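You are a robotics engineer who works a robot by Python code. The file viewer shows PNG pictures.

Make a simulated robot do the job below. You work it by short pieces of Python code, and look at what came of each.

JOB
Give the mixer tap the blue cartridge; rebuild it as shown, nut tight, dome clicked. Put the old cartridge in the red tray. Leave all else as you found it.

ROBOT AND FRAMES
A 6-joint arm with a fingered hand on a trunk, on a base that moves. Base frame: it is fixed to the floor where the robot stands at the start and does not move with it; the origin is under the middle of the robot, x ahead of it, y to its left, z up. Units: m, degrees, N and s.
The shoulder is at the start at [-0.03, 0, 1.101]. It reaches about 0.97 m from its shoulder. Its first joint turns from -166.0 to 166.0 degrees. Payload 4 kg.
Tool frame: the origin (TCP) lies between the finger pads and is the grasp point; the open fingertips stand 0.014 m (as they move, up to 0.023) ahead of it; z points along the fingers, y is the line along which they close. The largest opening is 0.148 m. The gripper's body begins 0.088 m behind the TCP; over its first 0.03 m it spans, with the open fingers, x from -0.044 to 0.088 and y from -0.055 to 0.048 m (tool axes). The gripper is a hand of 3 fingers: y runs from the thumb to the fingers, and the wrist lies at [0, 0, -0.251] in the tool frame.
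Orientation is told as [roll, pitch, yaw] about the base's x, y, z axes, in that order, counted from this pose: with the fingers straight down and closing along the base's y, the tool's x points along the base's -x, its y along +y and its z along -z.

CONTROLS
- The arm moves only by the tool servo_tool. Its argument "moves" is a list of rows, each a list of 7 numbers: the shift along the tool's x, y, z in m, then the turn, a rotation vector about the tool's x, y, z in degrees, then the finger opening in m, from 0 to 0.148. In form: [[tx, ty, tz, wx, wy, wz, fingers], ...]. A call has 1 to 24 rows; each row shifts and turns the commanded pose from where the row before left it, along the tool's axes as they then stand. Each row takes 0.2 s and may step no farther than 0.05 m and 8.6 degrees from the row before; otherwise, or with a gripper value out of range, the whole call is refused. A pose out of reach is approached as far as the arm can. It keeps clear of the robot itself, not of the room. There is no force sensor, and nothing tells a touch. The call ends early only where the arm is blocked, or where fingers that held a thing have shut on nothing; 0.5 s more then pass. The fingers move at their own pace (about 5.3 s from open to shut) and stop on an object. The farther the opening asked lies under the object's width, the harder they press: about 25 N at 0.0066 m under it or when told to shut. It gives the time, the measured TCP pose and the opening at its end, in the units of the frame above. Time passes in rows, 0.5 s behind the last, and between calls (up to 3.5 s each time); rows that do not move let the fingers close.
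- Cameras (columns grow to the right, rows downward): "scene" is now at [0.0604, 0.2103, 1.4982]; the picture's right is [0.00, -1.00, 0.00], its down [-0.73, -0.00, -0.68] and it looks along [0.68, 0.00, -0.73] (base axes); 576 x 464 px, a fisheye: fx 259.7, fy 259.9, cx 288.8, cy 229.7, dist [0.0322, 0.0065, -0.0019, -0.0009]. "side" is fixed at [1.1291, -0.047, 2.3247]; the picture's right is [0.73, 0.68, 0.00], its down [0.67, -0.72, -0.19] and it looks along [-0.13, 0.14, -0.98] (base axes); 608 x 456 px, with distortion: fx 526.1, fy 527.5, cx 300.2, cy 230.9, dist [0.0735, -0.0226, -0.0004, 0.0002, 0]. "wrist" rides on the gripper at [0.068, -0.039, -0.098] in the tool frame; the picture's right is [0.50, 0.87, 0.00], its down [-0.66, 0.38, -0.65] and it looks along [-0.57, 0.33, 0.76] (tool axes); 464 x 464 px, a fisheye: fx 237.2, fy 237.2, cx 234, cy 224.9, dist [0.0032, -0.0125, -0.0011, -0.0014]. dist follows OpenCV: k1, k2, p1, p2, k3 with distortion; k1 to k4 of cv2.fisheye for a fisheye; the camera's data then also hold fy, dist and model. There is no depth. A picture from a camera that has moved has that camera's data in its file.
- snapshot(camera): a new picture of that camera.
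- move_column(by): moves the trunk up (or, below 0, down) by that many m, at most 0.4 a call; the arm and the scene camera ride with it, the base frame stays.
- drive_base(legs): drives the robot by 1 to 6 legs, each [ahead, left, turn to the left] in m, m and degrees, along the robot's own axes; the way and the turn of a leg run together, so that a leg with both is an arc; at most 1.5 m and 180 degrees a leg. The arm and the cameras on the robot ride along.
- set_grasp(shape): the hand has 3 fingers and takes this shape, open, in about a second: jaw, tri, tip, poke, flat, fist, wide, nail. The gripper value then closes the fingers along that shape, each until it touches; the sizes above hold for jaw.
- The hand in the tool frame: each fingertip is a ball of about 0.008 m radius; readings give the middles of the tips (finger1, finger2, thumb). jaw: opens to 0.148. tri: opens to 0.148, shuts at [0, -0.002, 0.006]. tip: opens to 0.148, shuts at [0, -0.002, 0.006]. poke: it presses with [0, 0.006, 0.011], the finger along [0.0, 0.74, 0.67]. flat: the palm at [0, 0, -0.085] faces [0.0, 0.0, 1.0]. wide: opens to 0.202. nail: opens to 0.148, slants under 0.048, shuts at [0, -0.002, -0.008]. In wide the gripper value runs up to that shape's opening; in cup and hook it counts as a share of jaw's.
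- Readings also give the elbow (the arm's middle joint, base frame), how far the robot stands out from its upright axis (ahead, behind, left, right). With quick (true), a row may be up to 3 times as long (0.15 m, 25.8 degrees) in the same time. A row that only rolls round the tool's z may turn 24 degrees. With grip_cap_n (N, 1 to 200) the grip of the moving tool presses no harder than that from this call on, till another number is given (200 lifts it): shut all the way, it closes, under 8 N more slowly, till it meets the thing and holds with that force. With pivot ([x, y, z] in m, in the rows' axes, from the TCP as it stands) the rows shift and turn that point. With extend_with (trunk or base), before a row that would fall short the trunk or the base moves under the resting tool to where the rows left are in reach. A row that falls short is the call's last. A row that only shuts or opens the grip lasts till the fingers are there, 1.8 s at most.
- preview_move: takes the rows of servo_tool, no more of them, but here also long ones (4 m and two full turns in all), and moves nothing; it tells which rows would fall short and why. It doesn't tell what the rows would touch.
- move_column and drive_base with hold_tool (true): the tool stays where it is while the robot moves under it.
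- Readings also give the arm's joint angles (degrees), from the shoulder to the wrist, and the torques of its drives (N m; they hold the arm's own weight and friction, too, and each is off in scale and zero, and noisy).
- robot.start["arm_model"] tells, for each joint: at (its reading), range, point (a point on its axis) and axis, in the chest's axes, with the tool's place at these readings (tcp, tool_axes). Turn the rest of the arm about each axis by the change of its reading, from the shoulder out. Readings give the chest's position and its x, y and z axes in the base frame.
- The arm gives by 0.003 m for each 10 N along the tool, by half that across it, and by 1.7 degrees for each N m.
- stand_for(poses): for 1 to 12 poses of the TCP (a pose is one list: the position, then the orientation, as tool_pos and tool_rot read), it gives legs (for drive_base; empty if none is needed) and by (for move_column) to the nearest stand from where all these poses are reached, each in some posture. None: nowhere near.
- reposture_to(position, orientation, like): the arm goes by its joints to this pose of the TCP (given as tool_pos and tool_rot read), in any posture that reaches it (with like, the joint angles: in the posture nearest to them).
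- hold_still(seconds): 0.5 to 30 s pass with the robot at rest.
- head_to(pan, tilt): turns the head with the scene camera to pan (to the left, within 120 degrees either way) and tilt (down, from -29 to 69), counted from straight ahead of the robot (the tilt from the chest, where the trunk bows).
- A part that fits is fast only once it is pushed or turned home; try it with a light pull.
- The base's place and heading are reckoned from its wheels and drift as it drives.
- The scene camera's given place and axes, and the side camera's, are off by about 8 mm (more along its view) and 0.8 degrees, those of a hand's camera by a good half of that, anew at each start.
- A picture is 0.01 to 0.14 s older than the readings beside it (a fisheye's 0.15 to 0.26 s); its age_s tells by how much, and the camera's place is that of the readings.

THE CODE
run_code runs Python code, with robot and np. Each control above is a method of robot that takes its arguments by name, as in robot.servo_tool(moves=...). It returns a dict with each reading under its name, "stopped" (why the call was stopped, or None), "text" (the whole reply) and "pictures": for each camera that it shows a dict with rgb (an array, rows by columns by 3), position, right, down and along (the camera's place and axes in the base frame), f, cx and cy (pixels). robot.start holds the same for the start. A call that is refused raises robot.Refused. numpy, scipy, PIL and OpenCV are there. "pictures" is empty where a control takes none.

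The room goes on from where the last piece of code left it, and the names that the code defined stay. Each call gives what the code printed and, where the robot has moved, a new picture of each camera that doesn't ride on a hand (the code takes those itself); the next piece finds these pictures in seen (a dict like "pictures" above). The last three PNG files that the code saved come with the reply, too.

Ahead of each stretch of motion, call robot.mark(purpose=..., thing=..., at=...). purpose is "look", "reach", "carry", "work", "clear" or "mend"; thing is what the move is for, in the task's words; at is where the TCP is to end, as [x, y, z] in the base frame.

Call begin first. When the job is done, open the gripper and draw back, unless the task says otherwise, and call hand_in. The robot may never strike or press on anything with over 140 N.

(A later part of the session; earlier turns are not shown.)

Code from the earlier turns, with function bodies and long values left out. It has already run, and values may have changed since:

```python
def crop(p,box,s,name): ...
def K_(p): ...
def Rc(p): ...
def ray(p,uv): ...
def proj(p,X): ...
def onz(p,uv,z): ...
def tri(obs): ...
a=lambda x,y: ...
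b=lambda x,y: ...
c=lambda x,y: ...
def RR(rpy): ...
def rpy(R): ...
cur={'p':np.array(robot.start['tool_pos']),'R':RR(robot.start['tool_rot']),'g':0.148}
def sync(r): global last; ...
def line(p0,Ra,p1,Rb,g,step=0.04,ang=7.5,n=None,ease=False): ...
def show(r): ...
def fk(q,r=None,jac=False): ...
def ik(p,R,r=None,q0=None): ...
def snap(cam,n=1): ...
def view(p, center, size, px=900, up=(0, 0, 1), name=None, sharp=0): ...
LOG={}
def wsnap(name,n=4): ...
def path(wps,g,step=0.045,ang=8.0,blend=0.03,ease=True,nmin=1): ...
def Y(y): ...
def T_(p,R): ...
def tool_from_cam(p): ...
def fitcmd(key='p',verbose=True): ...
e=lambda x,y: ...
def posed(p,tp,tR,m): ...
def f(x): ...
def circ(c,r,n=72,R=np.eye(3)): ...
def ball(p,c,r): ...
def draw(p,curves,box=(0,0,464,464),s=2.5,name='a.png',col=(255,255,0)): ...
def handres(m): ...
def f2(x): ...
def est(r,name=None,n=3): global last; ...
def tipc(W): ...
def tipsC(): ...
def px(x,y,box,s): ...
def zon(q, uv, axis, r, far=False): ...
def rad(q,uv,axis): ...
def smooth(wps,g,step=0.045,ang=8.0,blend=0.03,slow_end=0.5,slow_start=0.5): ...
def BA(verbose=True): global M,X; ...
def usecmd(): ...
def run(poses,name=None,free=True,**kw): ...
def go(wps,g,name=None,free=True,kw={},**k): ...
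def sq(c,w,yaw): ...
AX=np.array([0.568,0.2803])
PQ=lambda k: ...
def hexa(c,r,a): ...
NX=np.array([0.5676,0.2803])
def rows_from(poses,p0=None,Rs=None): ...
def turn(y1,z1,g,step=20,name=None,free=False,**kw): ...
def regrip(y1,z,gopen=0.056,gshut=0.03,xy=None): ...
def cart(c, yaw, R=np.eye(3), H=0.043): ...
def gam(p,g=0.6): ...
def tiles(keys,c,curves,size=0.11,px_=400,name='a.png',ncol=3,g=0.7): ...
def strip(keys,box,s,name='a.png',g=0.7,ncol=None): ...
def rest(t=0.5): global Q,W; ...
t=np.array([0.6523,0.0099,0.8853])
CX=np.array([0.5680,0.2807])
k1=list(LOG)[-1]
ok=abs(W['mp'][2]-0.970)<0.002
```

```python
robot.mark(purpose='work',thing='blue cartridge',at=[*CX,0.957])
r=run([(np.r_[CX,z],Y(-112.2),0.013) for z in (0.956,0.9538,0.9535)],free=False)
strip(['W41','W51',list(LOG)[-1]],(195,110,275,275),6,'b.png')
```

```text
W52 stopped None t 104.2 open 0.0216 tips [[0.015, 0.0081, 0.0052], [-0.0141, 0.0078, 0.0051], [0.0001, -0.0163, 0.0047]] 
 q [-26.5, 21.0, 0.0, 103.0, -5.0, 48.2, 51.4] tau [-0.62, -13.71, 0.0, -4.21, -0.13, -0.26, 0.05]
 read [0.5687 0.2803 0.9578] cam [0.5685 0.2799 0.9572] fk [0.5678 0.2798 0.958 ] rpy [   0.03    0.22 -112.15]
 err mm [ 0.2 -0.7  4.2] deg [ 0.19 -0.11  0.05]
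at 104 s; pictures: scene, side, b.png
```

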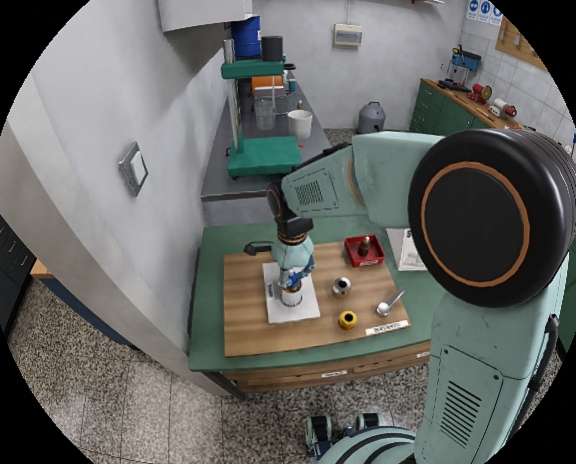

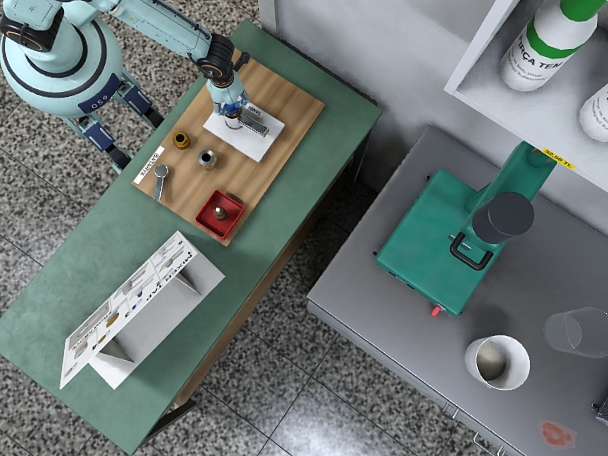

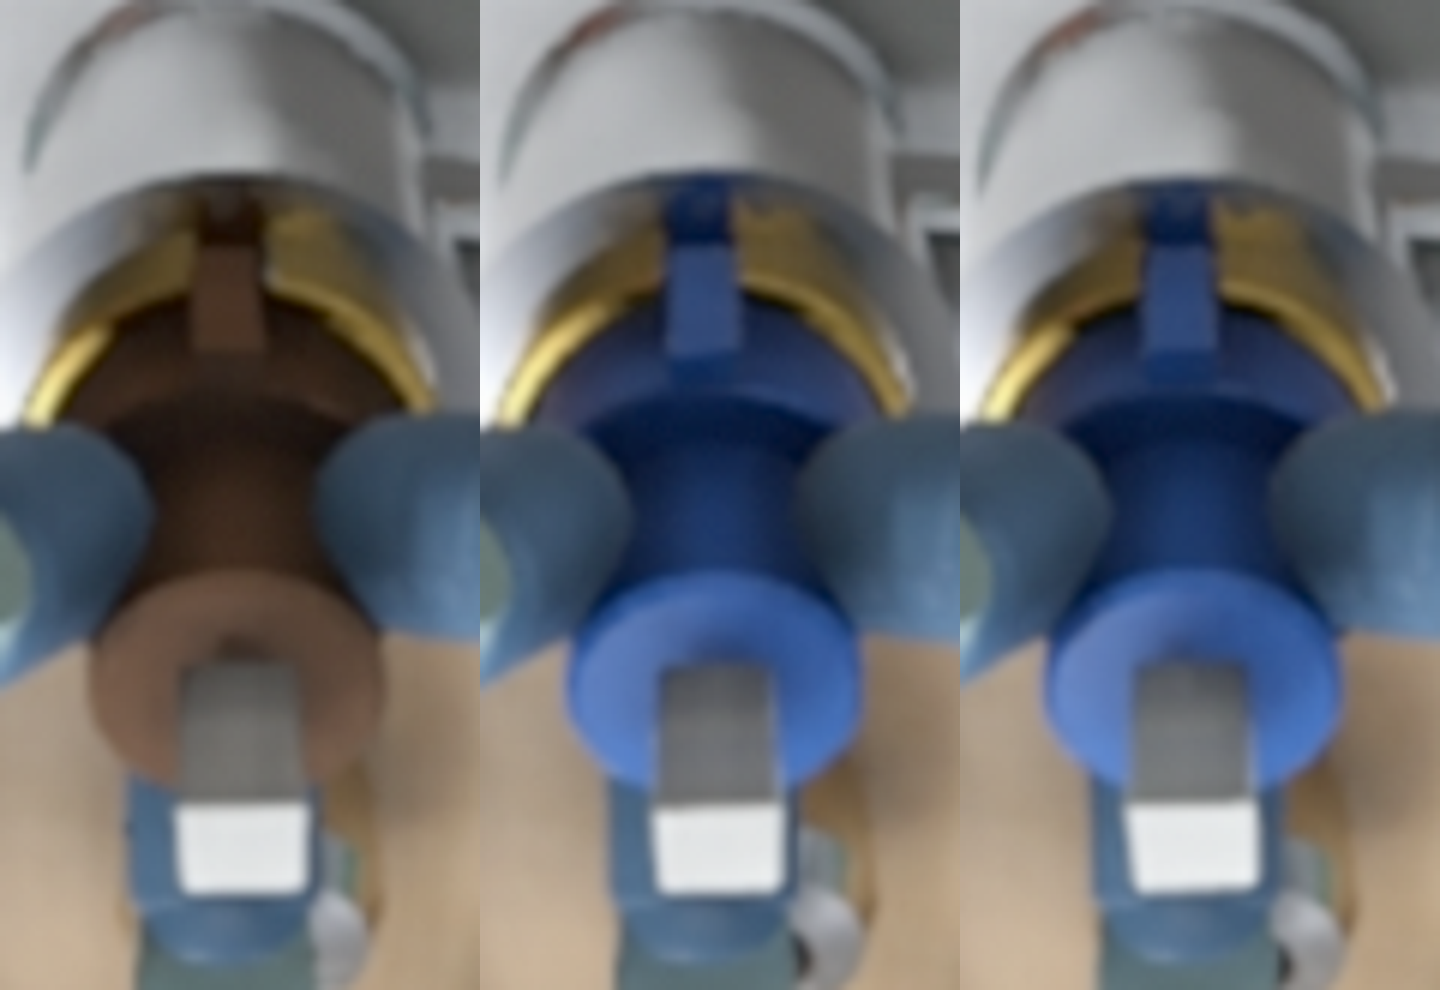

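```python
robot.mark(purpose='clear',thing='blue cartridge',at=[*CX,1.01])
r=run([(np.r_[CX,0.958],Y(-112.2),0.013),(np.r_[CX,0.958],Y(-112.2),0.042)]);k1=list(LOG)[-1]
PN=np.array([0.4972,0.1266])
robot.mark(purpose='reach',thing='nut',at=[*PN,0.851])
r=go([([*CX,1.025],-95),([0.515,0.16,1.015],-30),([*PN,0.90],39),([*PN,0.8505],39)],0.064,blend=[0.02,0.04,0.02],ang=8.4,slow_start=[0.4],slow_end=[0.5,0.2,0.03])
strip(['W40',k1],(180,110,290,275),6,'b.png')
strip(['W34','W38',list(LOG)[-1]],(160,130,310,280),3.5,'a.png')
```

```text
W53 stopped None t 105.9 open 0.0419 tips [[0.0256, 0.0133, 0.0053], [-0.0252, 0.0147, 0.0052], [-0.0001, -0.0285, 0.0059]] 
 q [-26.4, 20.7, 0.0, 103.0, -4.9, 48.5, 51.2] tau [-1.0, -16.64, -0.47, -5.99, 0.04, -0.07, 0.05]
 read [0.5681 0.2797 0.9598] cam [0.5674 0.2796 0.9584] fk [0.5676 0.2788 0.9605] rpy [  -0.12    0.19 -112.14]
 err mm [-0.3 -1.5  1.8] deg [0.22 0.04 0.06]
W54 stopped None t 110.6 open 0.0628 tips [[0.0345, 0.0196, 0.006], [-0.0348, 0.0191, 0.0064], [0.0, -0.0398, 0.0054]] 
 q [-9.2, 21.0, 0.0, 128.0, -4.4, 22.6, -115.8] tau [0.0, -14.64, -0.21, -3.29, -0.1, -0.17, 0.09]
 read [0.4975 0.1261 0.8516] cam [0.4978 0.1255 0.851 ] fk [0.4976 0.126  0.8523] rpy [-0.1   0.33 38.59]
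 err mm [ 0.4 -0.7  1.3] deg [-0.29  0.19 -0.41]
at 111 s; pictures: scene, side, b.png, a.png
```

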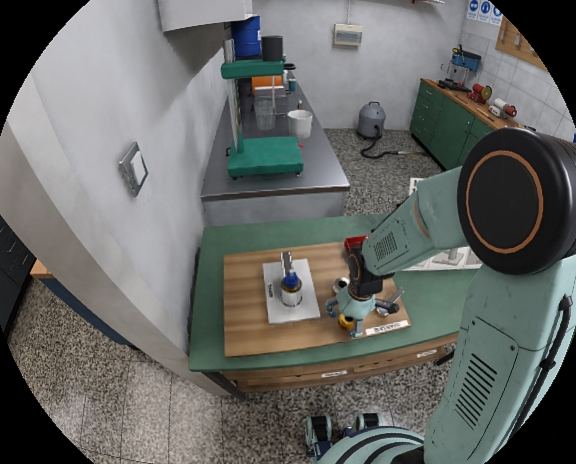

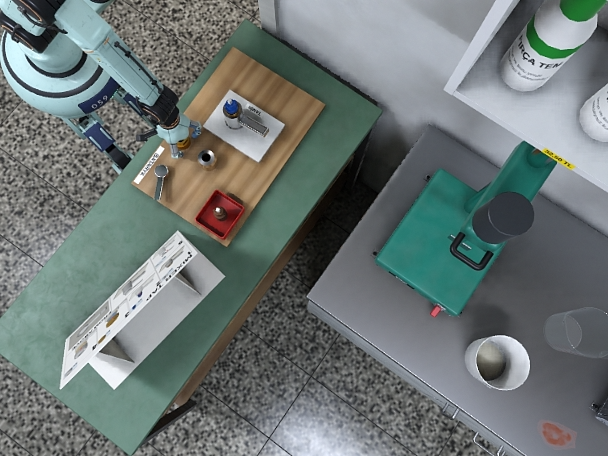

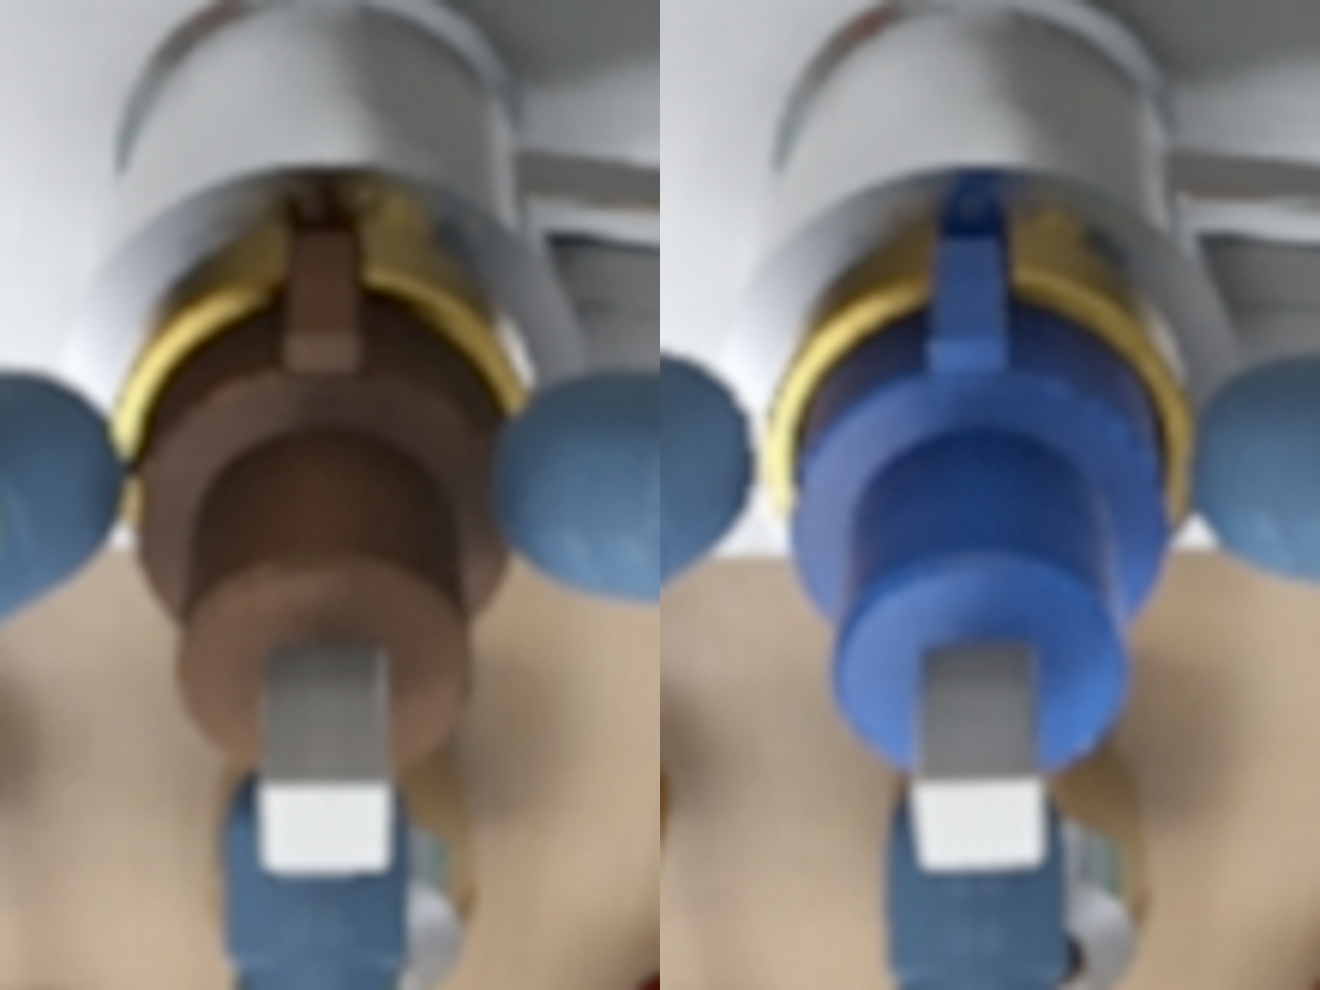

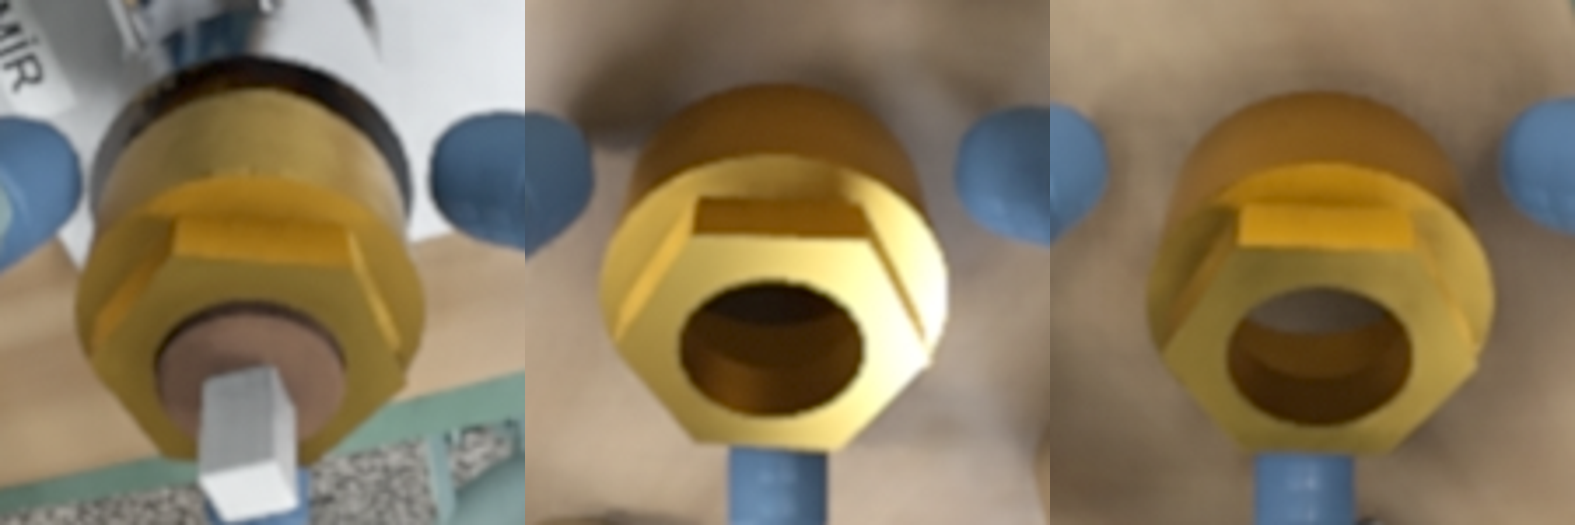

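```python
t=np.r_[PN+[-0.0019,0.0008],0.8492]
r=run([(t,Y(39),0.055),(t,Y(39),0.03)],free=False);print(tipc(W))
strip(['W35','W36',list(LOG)[-1]],(160,130,310,280),3.5,'a.png')
```

```text
W55 stopped None t 111.6 open 0.0447 tips [[0.0249, 0.0139, 0.0049], [-0.0254, 0.0141, 0.0055], [0.0001, -0.0286, 0.0051]] 
 q [-9.3, 21.0, 0.0, 128.6, -4.5, 22.1, -116.1] tau [-0.39, -15.33, -0.24, -3.66, -0.03, -0.01, 0.01]
 read [0.4947 0.1263 0.8497] cam [0.4936 0.1262 0.8514] fk [0.4939 0.1262 0.8506] rpy [-0.09  0.33 39.07]
 err mm [-1.3 -1.2  1.4] deg [-0.28  0.19  0.07]
(array([0.4942, 0.1265]), np.float64(0.02872373422395339), array([0.8458, 0.8449, 0.8455]))
at 112 s; pictures: scene, side, a.png
```

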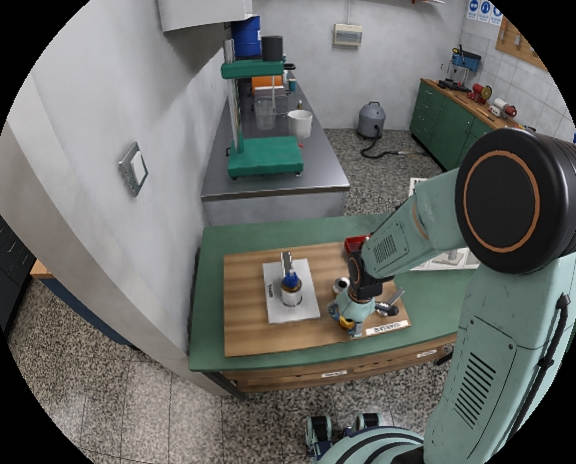

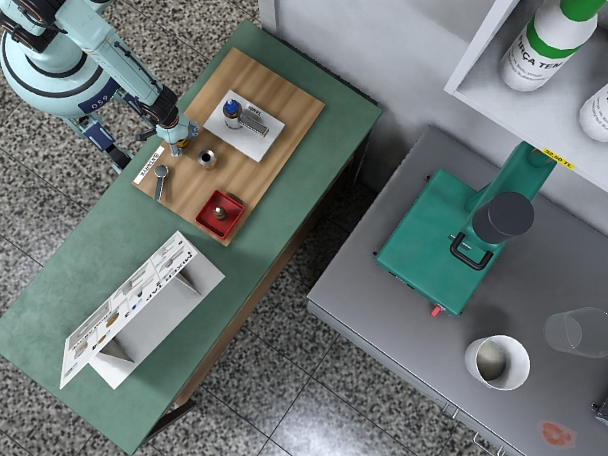

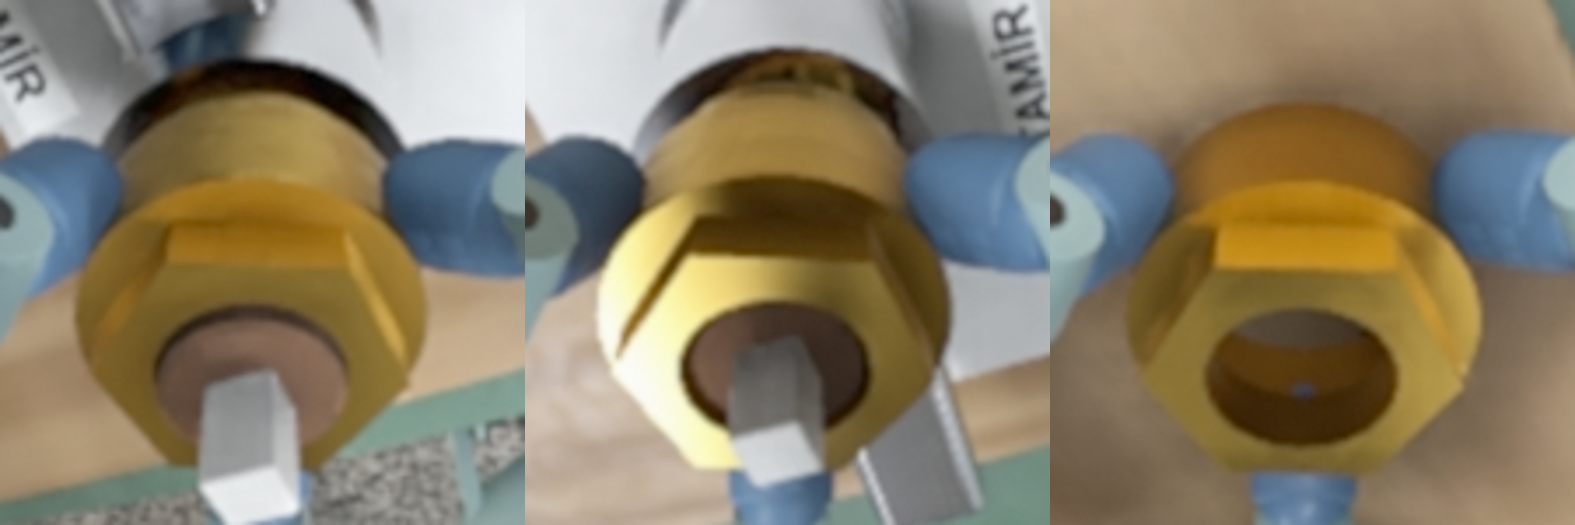

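```python
NX=np.array([0.5678,0.2805])
robot.mark(purpose='carry',thing='nut',at=[*NX,0.948])
r=go([([*t[:2],0.93],42),([0.53,0.2,1.035],80),([*NX,1.03],102),([*NX,0.972],102)],0.03,blend=[0.03,0.04,0.015],slow_start=[0.3],slow_end=[0.5,0.25,0.03])
draw(gam(Q),[circ([*AX,0.9213],0.027),circ([*AX,0.931],0.0205)],(160,110,310,280),6,'a.png')
```

```text
W56 stopped None t 114.7 open 0.0451 tips [[0.0249, 0.0139, 0.0049], [-0.0254, 0.0141, 0.0055], [0.0002, -0.0275, 0.0045]] 
 q [-26.6, 19.6, 0.0, 102.2, -5.1, 50.5, -162.4] tau [-1.59, -16.42, -0.33, -6.14, -0.05, -0.14, 0.11]
 read [0.5682 0.2778 0.9732] cam [0.5671 0.2793 0.9729] fk [0.5679 0.2788 0.9741] rpy [  0.07   0.07 101.69]
 err mm [-0.  -1.8  1.6] deg [-0.09  0.06 -0.31]
at 115 s; pictures: scene, side, a.png
```

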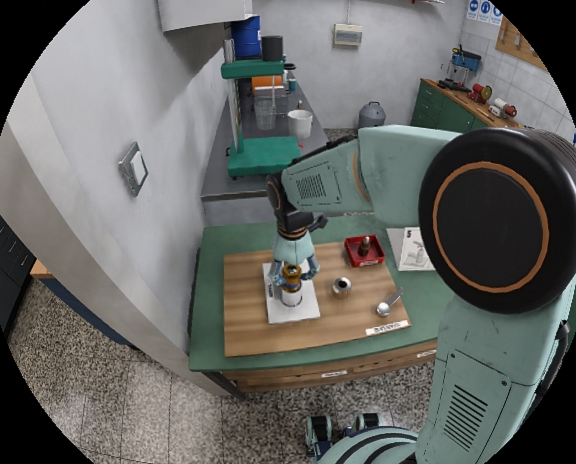

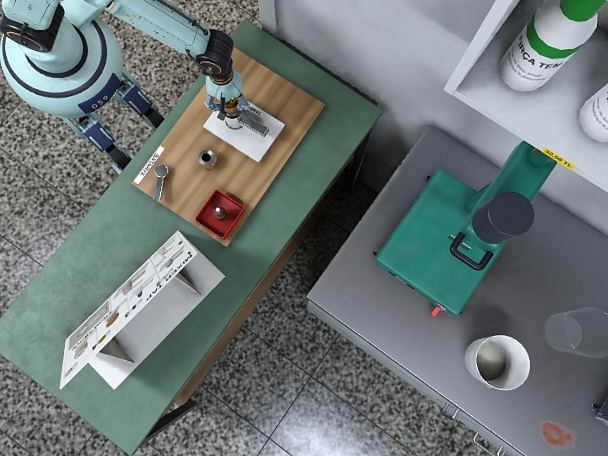

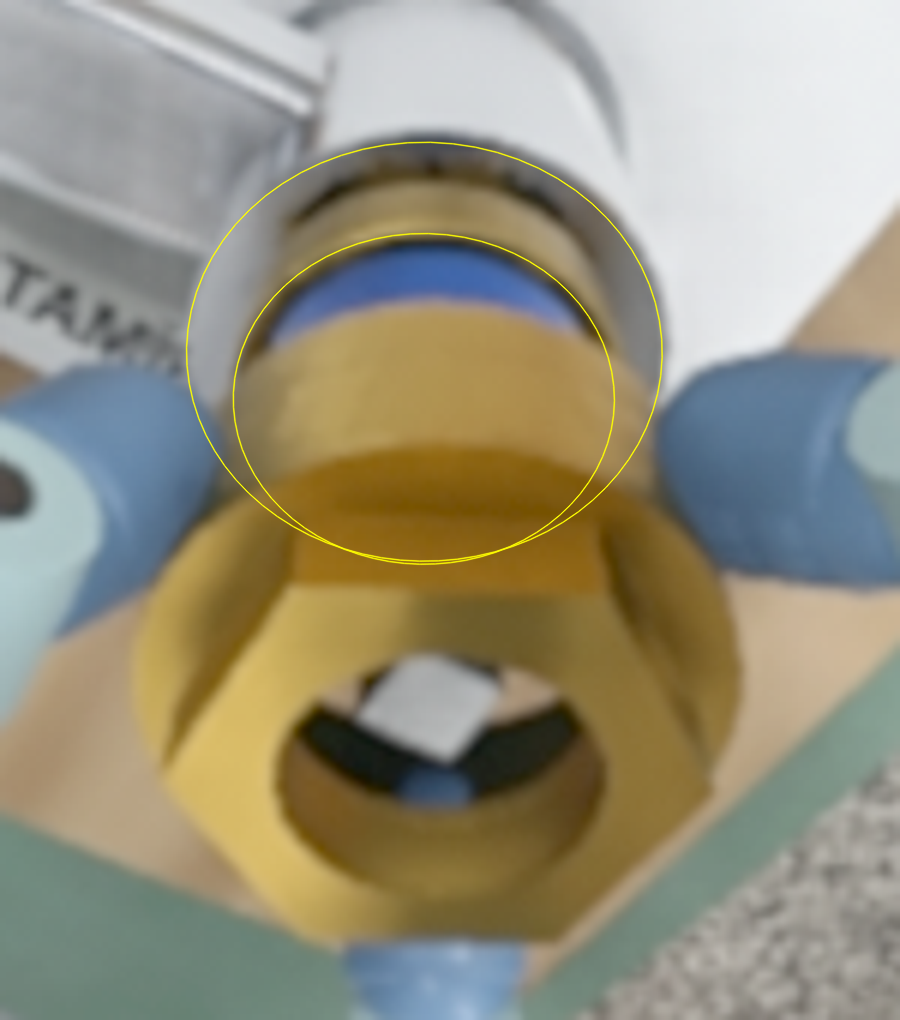

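```python
t=np.array([0.5678,0.2813])
r=run([(np.r_[t,z],Y(102),0.03) for z in (0.969,0.965,0.961,0.957,0.953,0.950,0.947,0.945,0.9445)],free=False)
strip(['W33','W35',list(LOG)[-1]],(160,130,310,300),3.5,'a.png')
```

```text
W57 stopped None t 116.6 open 0.0452 tips [[0.0249, 0.0139, 0.0049], [-0.0254, 0.0141, 0.0055], [0.0002, -0.0275, 0.0045]] 
 q [-26.5, 22.2, 0.0, 103.3, -5.4, 46.8, -162.1] tau [-1.05, -16.88, -0.38, -5.62, 0.18, -0.54, 0.01]
 read [0.5685 0.2795 0.9458] cam [0.5682 0.279  0.9447] fk [0.5685 0.2802 0.9461] rpy [  0.11   0.09 101.68]
 err mm [ 0.6 -1.6  1.2] deg [-0.11  0.09 -0.32]
at 117 s; pictures: scene, side, a.png
```

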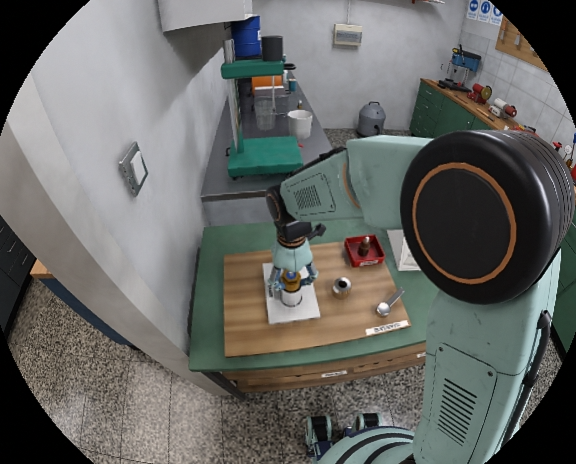

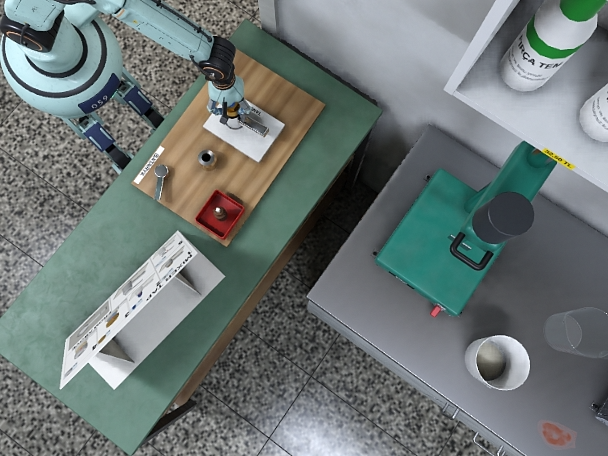

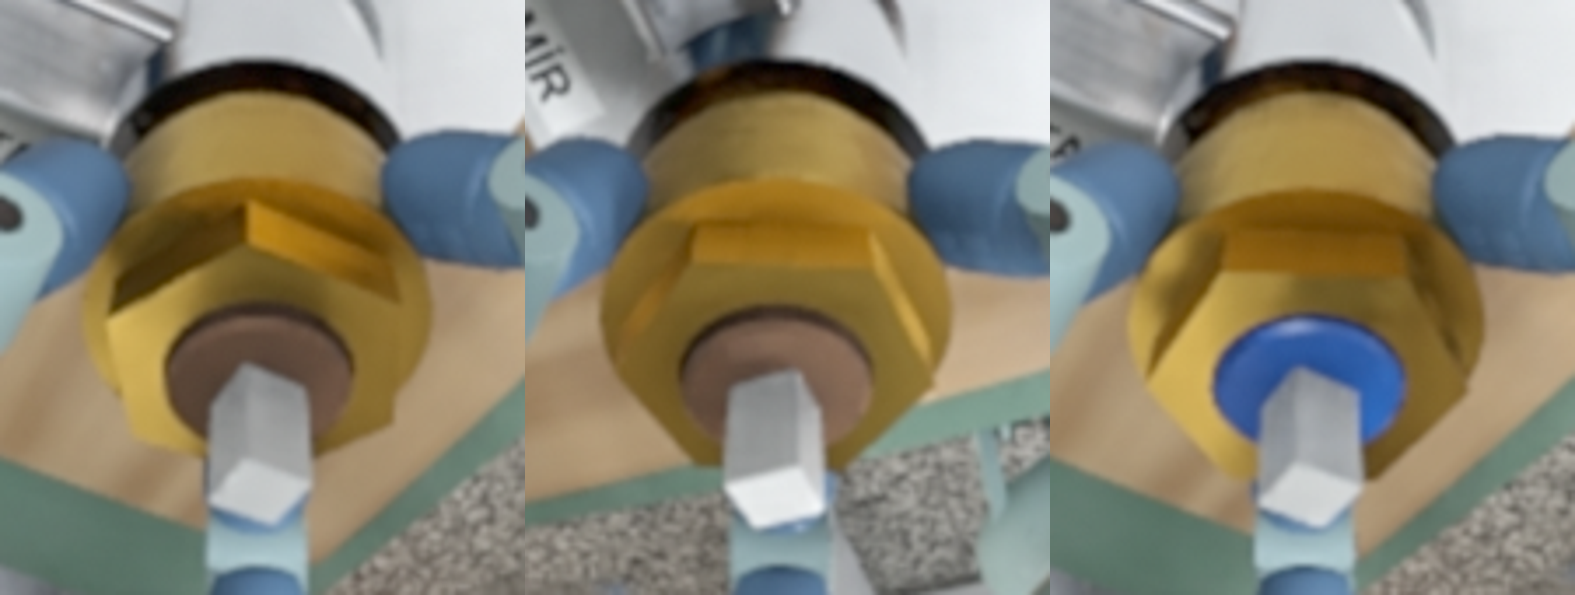

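```python
NX=np.array([0.5675,0.2806])
robot.mark(purpose='work',thing='nut',at=[*NX,0.938])
r=run([(np.r_[NX,0.9418],Y(102),0.03),(np.r_[NX,0.9416],Y(94),0.03)]+[(np.r_[NX,0.9416-0.0017*i/16],Y(94-316*i/16),0.03) for i in range(1,17)],free=False);cur['yaw']=-222
strip(['W31','W35',list(LOG)[-1]],(160,130,310,300),3.5,'a.png')
```

```text
W58 stopped None t 120.7 open 0.0452 tips [[0.0249, 0.0139, 0.0049], [-0.0254, 0.0141, 0.0055], [0.0002, -0.0275, 0.0045]] 
 q [-26.6, 22.3, 0.0, 103.6, -5.8, 46.3, 161.9] tau [-1.05, -15.1, -0.21, -4.61, -0.01, -0.28, 0.1]
 read [0.5682 0.2795 0.9449] cam [0.5687 0.28   0.9437] fk [0.5681 0.2799 0.9438] rpy [  0.01   0.31 138.1 ]
 err mm [ 0.8 -0.8  4.2] deg [-0.22 -0.22  0.1 ]
at 121 s; pictures: scene, side, a.png
```

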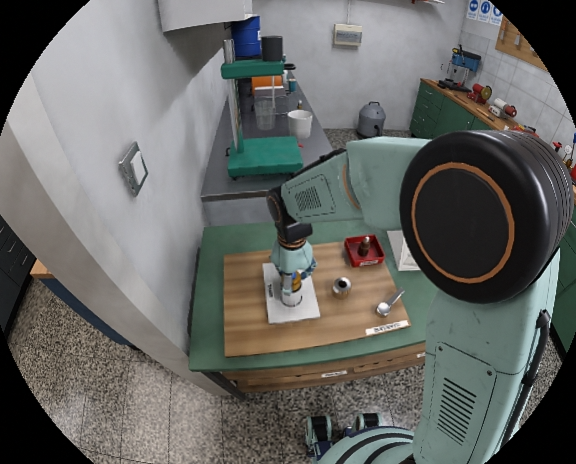

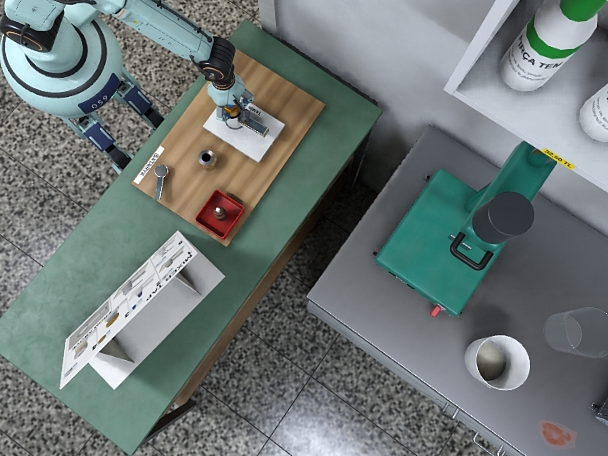

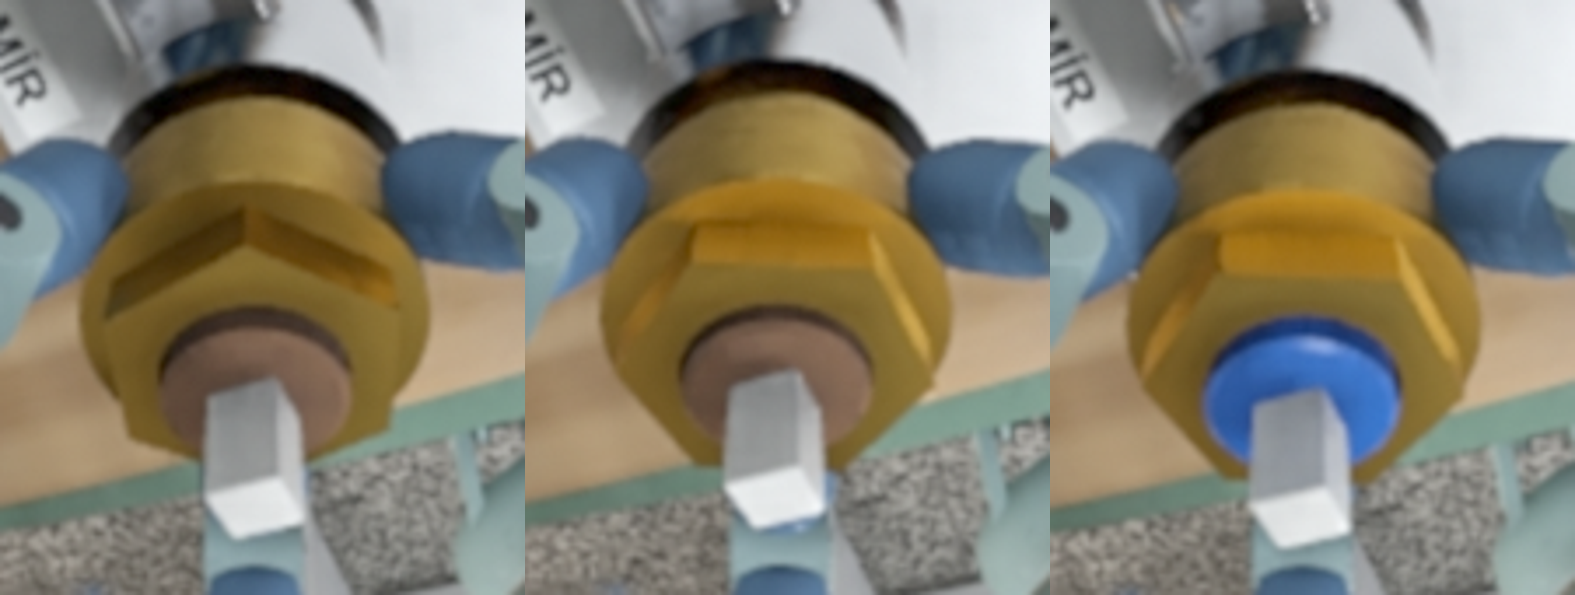

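```python
def windfwd(z,y1=102):
    usecmd();y0=cur['yaw'];p=np.r_[NX,z];n=int(np.ceil(abs(y1-y0)/23.5))
    run([(p,Y(y0),0.03),(p,Y(y0),0.056)]+[(p,Y(y0+(y1-y0)*i/n),0.056) for i in range(1,n+1)]);cur['yaw']=y1
    run([(p,Y(y1),0.03)],free=False)
ks=[]
for z in (0.9440,0.9425):
    windfwd(z); r=turn(-222,z-0.0028,0.03); ks.append(list(LOG)[-1])
    if r['stopped'] or abs(r['joint torques'][6])>0.3: break
strip(['W27','W23']+ks,(160,130,310,300),3.5,'a.png',ncol=2)
```

```text
W59 stopped None t 124.9 open 0.0555 tips [[0.0326, 0.0184, 0.0065], [-0.0312, 0.0179, 0.0059], [0.0002, -0.0356, 0.0058]] 
 q [-26.3, 22.2, 0.0, 103.3, -5.0, 46.9, -163.0] tau [-0.94, -16.65, -0.25, -6.01, 0.01, -0.17, 0.03]
 read [0.5695 0.2786 0.9465] cam [0.5681 0.2798 0.945 ] fk [0.5682 0.2795 0.946 ] rpy [  0.22  -0.14 102.15]
 err mm [ 1.  -1.3  1.9] deg [0.09 0.25 0.15]
W60 stopped None t 126.0 open 0.0436 tips [[0.0258, 0.0147, 0.005], [-0.0259, 0.0149, 0.0052], [-0.0004, -0.0279, 0.0049]] 
 q [-26.3, 22.3, 0.0, 103.3, -5.0, 46.8, -162.8] tau [-1.62, -17.91, -0.33, -6.67, 0.03, 0.05, 0.04]
 read [0.5699 0.2798 0.9452] cam [0.5693 0.2792 0.9442] fk [0.5683 0.2796 0.9451] rpy [  0.21  -0.2  101.94]
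 err mm [ 1.4 -1.   0.9] deg [ 0.15  0.25 -0.06]
W61 stopped None t 129.9 open 0.0448 tips [[0.0242, 0.0134, 0.0052], [-0.0251, 0.014, 0.005], [0.0003, -0.0286, 0.005]] 
 q [-26.5, 22.4, 0.0, 103.5, -5.3, 46.4, 162.1] tau [-3.26, -15.24, -0.16, -4.44, 0.59, 0.2, 0.09]
 read [0.5687 0.2805 0.9439] cam [0.5675 0.2802 0.9422] fk [0.5678 0.2805 0.9434] rpy [  0.07  -0.06 137.45]
 err mm [ 0.4 -0.1  2. ] deg [-0.01  0.09 -0.55]
W62 stopped None t 134.1 open 0.0542 tips [[0.0313, 0.0185, 0.006], [-0.0309, 0.0186, 0.0063], [-0.0006, -0.0361, 0.006]] 
 q [-26.6, 22.3, 0.0, 103.8, -5.7, 46.3, -162.0] tau [-1.02, -16.99, -0.38, -5.44, -0.05, -0.11, 0.03]
 read [0.5669 0.2801 0.9441] cam [0.5666 0.28   0.9427] fk [0.5665 0.2796 0.9429] rpy [  0.06   0.25 101.92]
 err mm [-0.9 -0.8  0.6] deg [-0.26  0.01 -0.08]
W63 stopped None t 134.9 open 0.0442 tips [[0.0249, 0.0148, 0.005], [-0.0254, 0.0139, 0.0048], [0.0001, -0.0294, 0.0058]] 
 q [-26.6, 22.3, 0.0, 103.8, -5.7, 46.1, -161.9] tau [-0.99, -17.9, -0.4, -5.41, -0.16, 0.46, 0.07]
 read [0.5681 0.2808 0.9423] cam [0.5661 0.2797 0.9416] fk [0.5673 0.28   0.9429] rpy [ -0.03   0.22 101.9 ]
 err mm [-0.3 -0.4 -0.1] deg [-0.21 -0.07 -0.1 ]
W64 stopped None t 139.0 open 0.0455 tips [[0.0255, 0.0144, 0.005], [-0.0254, 0.0139, 0.0048], [0.0004, -0.029, 0.0047]] 
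 q [-26.4, 22.5, 0.0, 104.0, -5.5, 45.7, 162.1] tau [-0.72, -17.09, -0.16, -5.35, -0.18, -0.17, -0.03]
 read [0.5678 0.2797 0.9397] cam [0.566  0.2798 0.9401] fk [0.5671 0.279  0.9401] rpy [ -0.04   0.09 137.56]
 err mm [-0.5 -1.2  0.3] deg [-0.03 -0.09 -0.44]
at 139 s; pictures: scene, side, a.png
```

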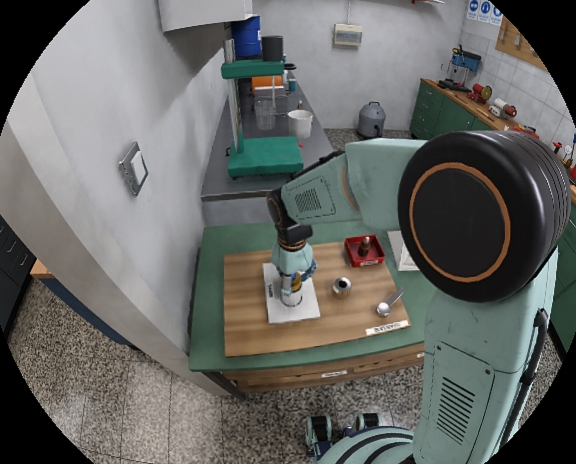

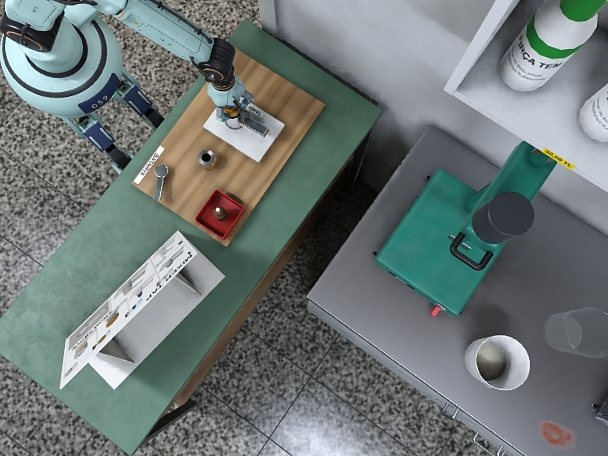

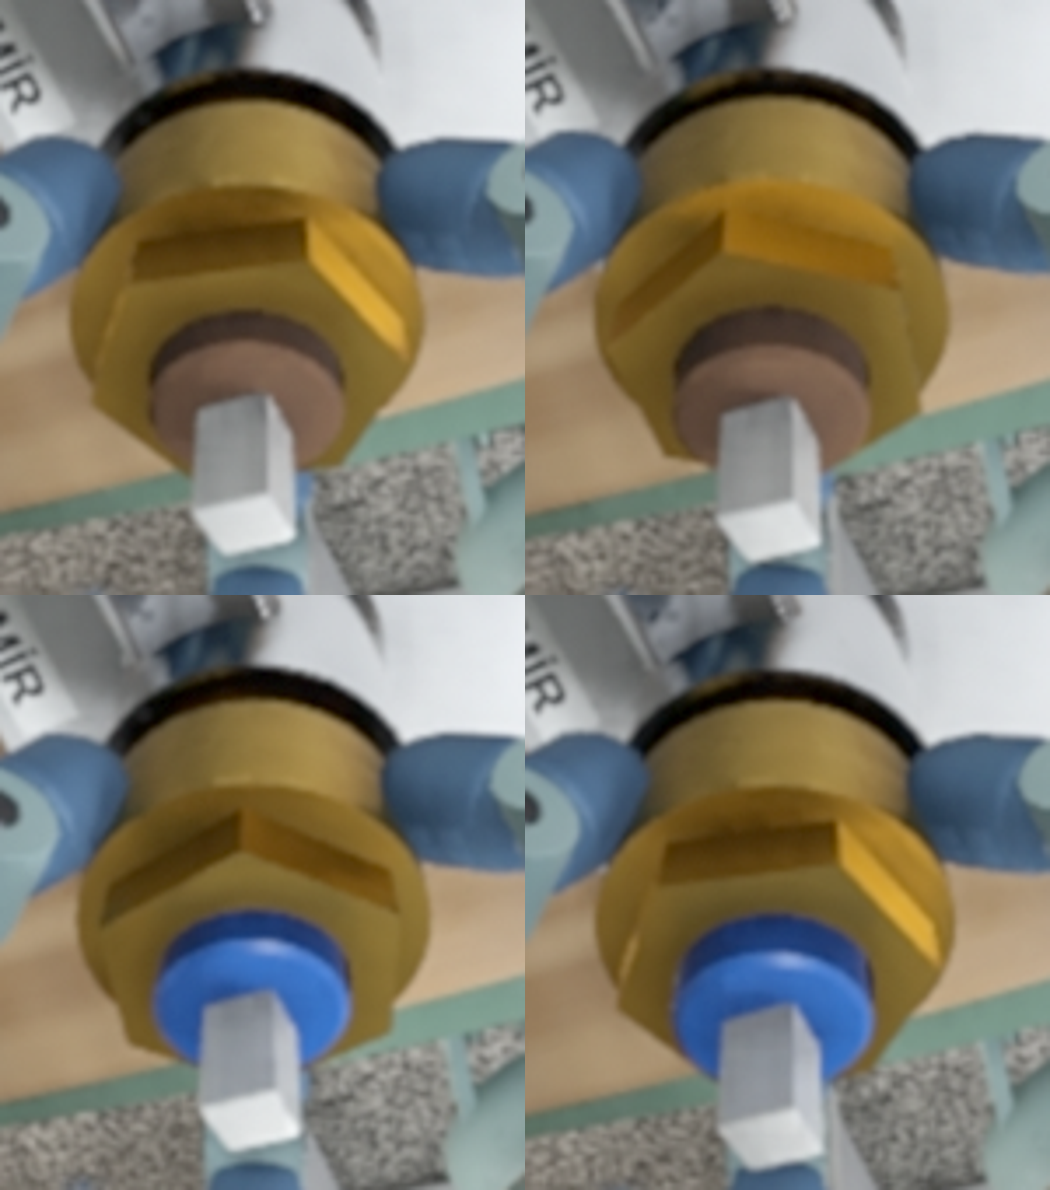

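```python
z=0.9408
windfwd(z); r=turn(-222,z-0.0024,0.03)
strip(['W23','W19',list(LOG)[-1]],(160,130,310,300),3.5,'a.png')
```

```text
W65 stopped None t 143.2 open 0.0568 tips [[0.0307, 0.0192, 0.0052], [-0.0311, 0.018, 0.0051], [0.0001, -0.0356, 0.0074]] 
 q [-26.5, 22.4, 0.0, 103.9, -5.6, 45.8, -162.0] tau [-1.11, -16.5, -0.24, -6.0, -0.07, 0.0, 0.06]
 read [0.5687 0.28   0.9403] cam [0.567  0.2798 0.9402] fk [0.5676 0.2798 0.9415] rpy [ -0.13   0.08 101.8 ]
 err mm [ 0.2 -0.8  0.1] deg [-0.05 -0.14 -0.2 ]
W66 stopped None t 144.8 open 0.0449 tips [[0.0239, 0.0144, 0.0046], [-0.0251, 0.0148, 0.0047], [-0.0005, -0.029, 0.0048]] 
 q [-26.5, 22.5, 0.0, 103.9, -5.6, 45.8, -162.0] tau [-3.18, -19.48, -0.3, -7.8, 0.36, -0.44, 0.11]
 read [0.568  0.2793 0.9395] cam [0.5668 0.2782 0.9393] fk [0.5673 0.2797 0.9406] rpy [ -0.07   0.11 101.78]
 err mm [-0.1 -1.4 -0.8] deg [-0.09 -0.09 -0.22]
W67 stopped None t 148.7 open 0.0449 tips [[0.0239, 0.0144, 0.0046], [-0.0251, 0.0148, 0.0047], [-0.0005, -0.029, 0.0048]] 
 q [-26.4, 22.7, 0.0, 103.9, -5.6, 45.7, 162.5] tau [-3.36, -19.0, -0.21, -6.17, 0.59, -0.18, 0.09]
 read [0.5687 0.2789 0.9383] cam [0.5675 0.2784 0.9375] fk [0.5675 0.2789 0.9388] rpy [  0.11   0.09 137.28]
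 err mm [ 0.3 -1.8 -0. ] deg [-0.14  0.01 -0.72]
at 149 s; pictures: scene, side, a.png
```

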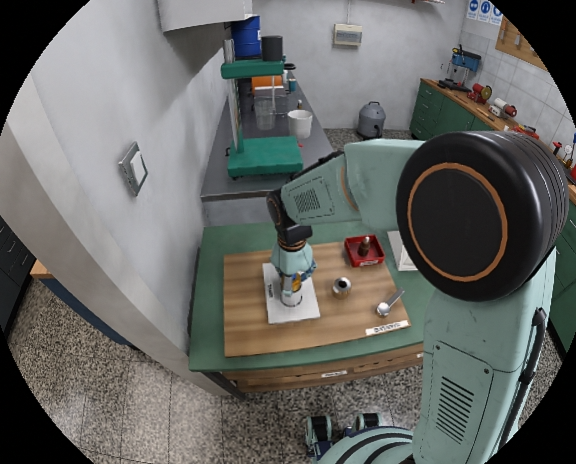

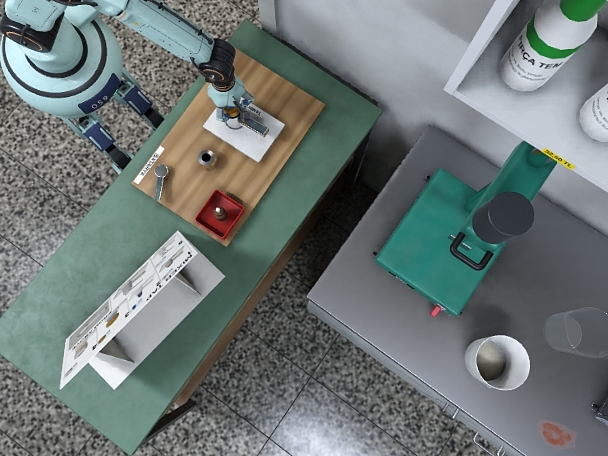

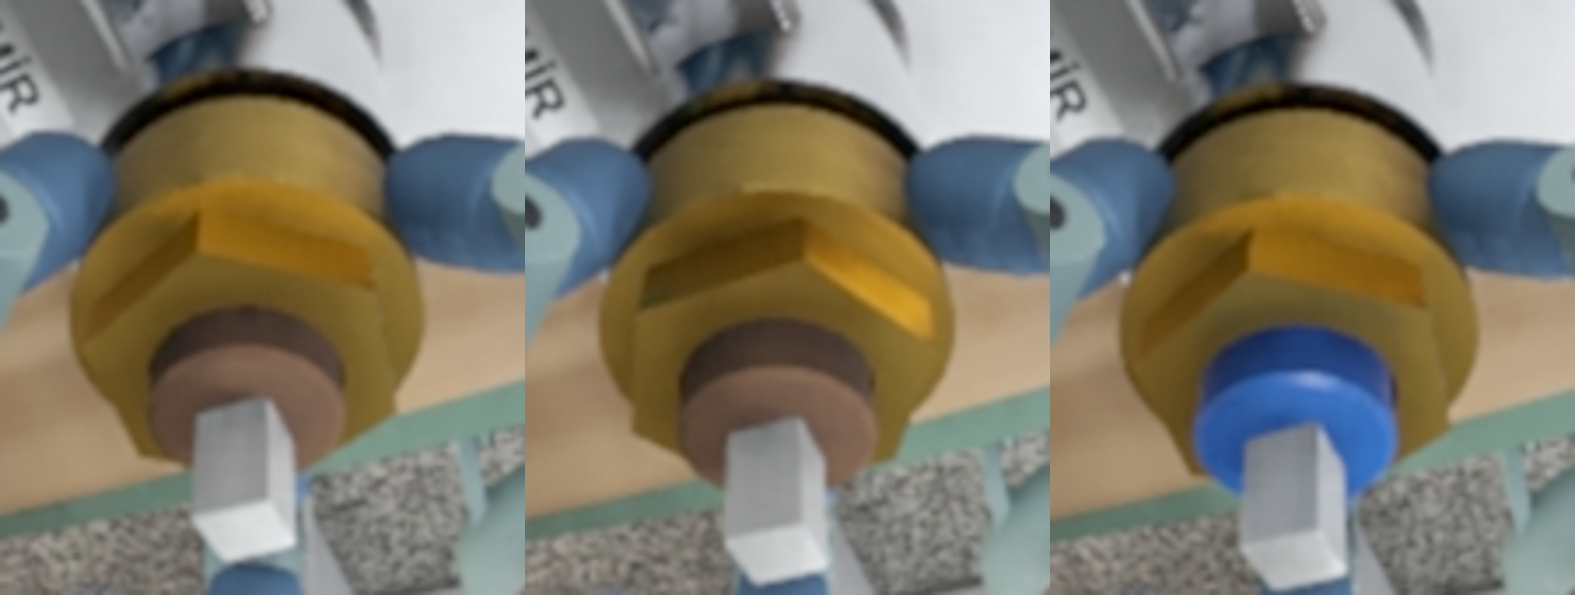

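```python
z=0.9392
windfwd(z,60);k0=list(LOG)[-1]
y=60
while y>-215:
    y-=28; r=turn(y,z-0.0003-(60-y)/360*0.002,0.03,step=10)
    lag=(rpy(W['mR'])[2]-y+180)%360-180
    if r['stopped'] or abs(r['joint torques'][6])>0.3 or lag>1.0: break
print('y',y,'lag',lag)
strip(['W19',k0,list(LOG)[-1]],(160,130,310,300),3.5,'a.png')
```

```text
W68 stopped None t 153.1 open 0.0569 tips [[0.0317, 0.0176, 0.0056], [-0.0309, 0.0183, 0.0062], [-0.0003, -0.0354, 0.0055]] 
 q [-26.5, 22.7, 0.0, 103.6, -5.3, 46.2, -120.3] tau [-1.22, -17.25, -0.35, -5.17, -0.03, -0.08, 0.09]
 read [0.5684 0.2808 0.9395] cam [0.5678 0.2808 0.9405] fk [0.5671 0.2805 0.9403] rpy [ 0.18  0.13 59.9 ]
 err mm [0.1 0.  1. ] deg [-0.02  0.22 -0.1 ]
W69 stopped None t 154.6 open 0.0451 tips [[0.0251, 0.0149, 0.005], [-0.0245, 0.0143, 0.0047], [0.0003, -0.0288, 0.0043]] 
 q [-26.5, 22.8, 0.0, 103.5, -5.3, 46.1, -120.3] tau [-1.37, -18.28, -0.39, -6.25, 0.0, 0.02, 0.05]
 read [0.5682 0.2806 0.9382] cam [0.5663 0.2807 0.9393] fk [0.5679 0.2809 0.9399] rpy [ 0.21  0.13 59.8 ]
 err mm [0.1 0.2 0.1] deg [-0.    0.25 -0.2 ]
W70 stopped None t 155.6 open 0.0451 tips [[0.0256, 0.014, 0.0052], [-0.0245, 0.0143, 0.0047], [0.0003, -0.0288, 0.0043]] 
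 q [-26.4, 22.8, 0.0, 103.6, -5.2, 46.0, -92.3] tau [0.13, -18.84, -0.39, -5.62, -0.44, 0.26, 0.1]
 read [0.5686 0.2804 0.9381] cam [0.5675 0.2817 0.9393] fk [0.5678 0.2802 0.9394] rpy [ 0.22  0.13 31.64]
 err mm [0.4 0.  0.3] deg [ 0.12  0.23 -0.36]
W71 stopped None t 156.6 open 0.0451 tips [[0.0256, 0.014, 0.0052], [-0.0245, 0.0143, 0.0047], [0.0003, -0.0288, 0.0043]] 
 q [-26.4, 22.8, 0.0, 103.6, -5.3, 46.0, -64.2] tau [-0.38, -17.21, -0.21, -4.09, 0.09, 0.7, 0.05]
 read [0.5687 0.2804 0.9378] cam [0.5687 0.2816 0.9388] fk [0.568  0.2799 0.9394] rpy [0.01 0.12 3.76]
 err mm [ 0.8 -0.1  0.3] deg [ 0.    0.12 -0.24]
W72 stopped None t 157.7 open 0.0455 tips [[0.0256, 0.014, 0.0052], [-0.0245, 0.0143, 0.0047], [0.0003, -0.0288, 0.0043]] 
 q [-26.4, 22.8, 0.0, 103.7, -5.5, 45.9, -36.0] tau [-0.43, -16.43, -0.18, -4.09, -0.33, 1.04, 0.09]
 read [0.569  0.2806 0.9383] cam [0.5683 0.2799 0.9378] fk [0.5679 0.2792 0.9389] rpy [ -0.06  -0.05 -24.38]
 err mm [ 0.8 -0.8  0. ] deg [-0.08 -0.02 -0.38]
W73 stopped None t 158.6 open 0.0455 tips [[0.0256, 0.014, 0.0052], [-0.0245, 0.0143, 0.0047], [0.0003, -0.0288, 0.0043]] 
 q [-26.4, 22.7, 0.0, 103.8, -5.3, 45.6, -8.2] tau [-1.85, -16.94, -0.29, -4.17, 0.3, 0.63, 0.02]
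 read [0.569  0.2804 0.9382] cam [0.5684 0.2803 0.9379] fk [0.5682 0.2801 0.9393] rpy [  0.16   0.08 -52.31]
 err mm [ 1.  -0.4  0.4] deg [ 0.16 -0.07 -0.31]
W74 stopped None t 159.9 open 0.0456 tips [[0.0256, 0.014, 0.0052], [-0.0245, 0.0143, 0.0047], [0.0003, -0.0288, 0.0043]] 
 q [-26.3, 22.7, 0.0, 104.0, -5.4, 45.4, 19.6] tau [-1.99, -15.92, -0.4, -3.99, 0.14, 0.51, 0.1]
 read [0.5683 0.2781 0.9388] cam [0.5678 0.2784 0.9372] fk [0.568  0.2788 0.9383] rpy [  0.23   0.02 -80.11]
 err mm [ 0.5 -2.1  0. ] deg [ 0.06 -0.22 -0.11]
W75 stopped None t 160.9 open 0.0456 tips [[0.0258, 0.0131, 0.005], [-0.0237, 0.0137, 0.0041], [0.0003, -0.0288, 0.0043]] 
 q [-26.3, 22.7, 0.0, 103.9, -5.5, 45.6, 47.6] tau [-1.54, -15.72, -0.12, -3.97, 0.48, 0.41, 0.11]
 read [0.5681 0.278  0.9382] cam [0.5689 0.2789 0.9384] fk [0.5681 0.2784 0.9388] rpy [   0.1    -0.04 -108.06]
 err mm [ 0.8 -2.1  0.6] deg [-0.07 -0.08 -0.06]
W76 stopped None t 161.9 open 0.0459 tips [[0.0294, 0.0116, 0.0054], [-0.0211, 0.0161, 0.0039], [0.0003, -0.0288, 0.0043]] 
 q [-26.3, 22.6, 0.0, 104.2, -5.3, 45.4, 74.8] tau [-3.22, -15.81, -0.13, -6.96, 1.01, -0.95, 0.48]
 read [0.5671 0.2777 0.9373] cam [0.5666 0.278  0.9389] fk [0.5665 0.2785 0.9382] rpy [  -0.07    0.07 -135.43]
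 err mm [-0.8 -2.4  0.4] deg [ 0.1  -0.01  0.57]
y -136 lag 0.5706249448579115
at 162 s; pictures: scene, side, a.png
```

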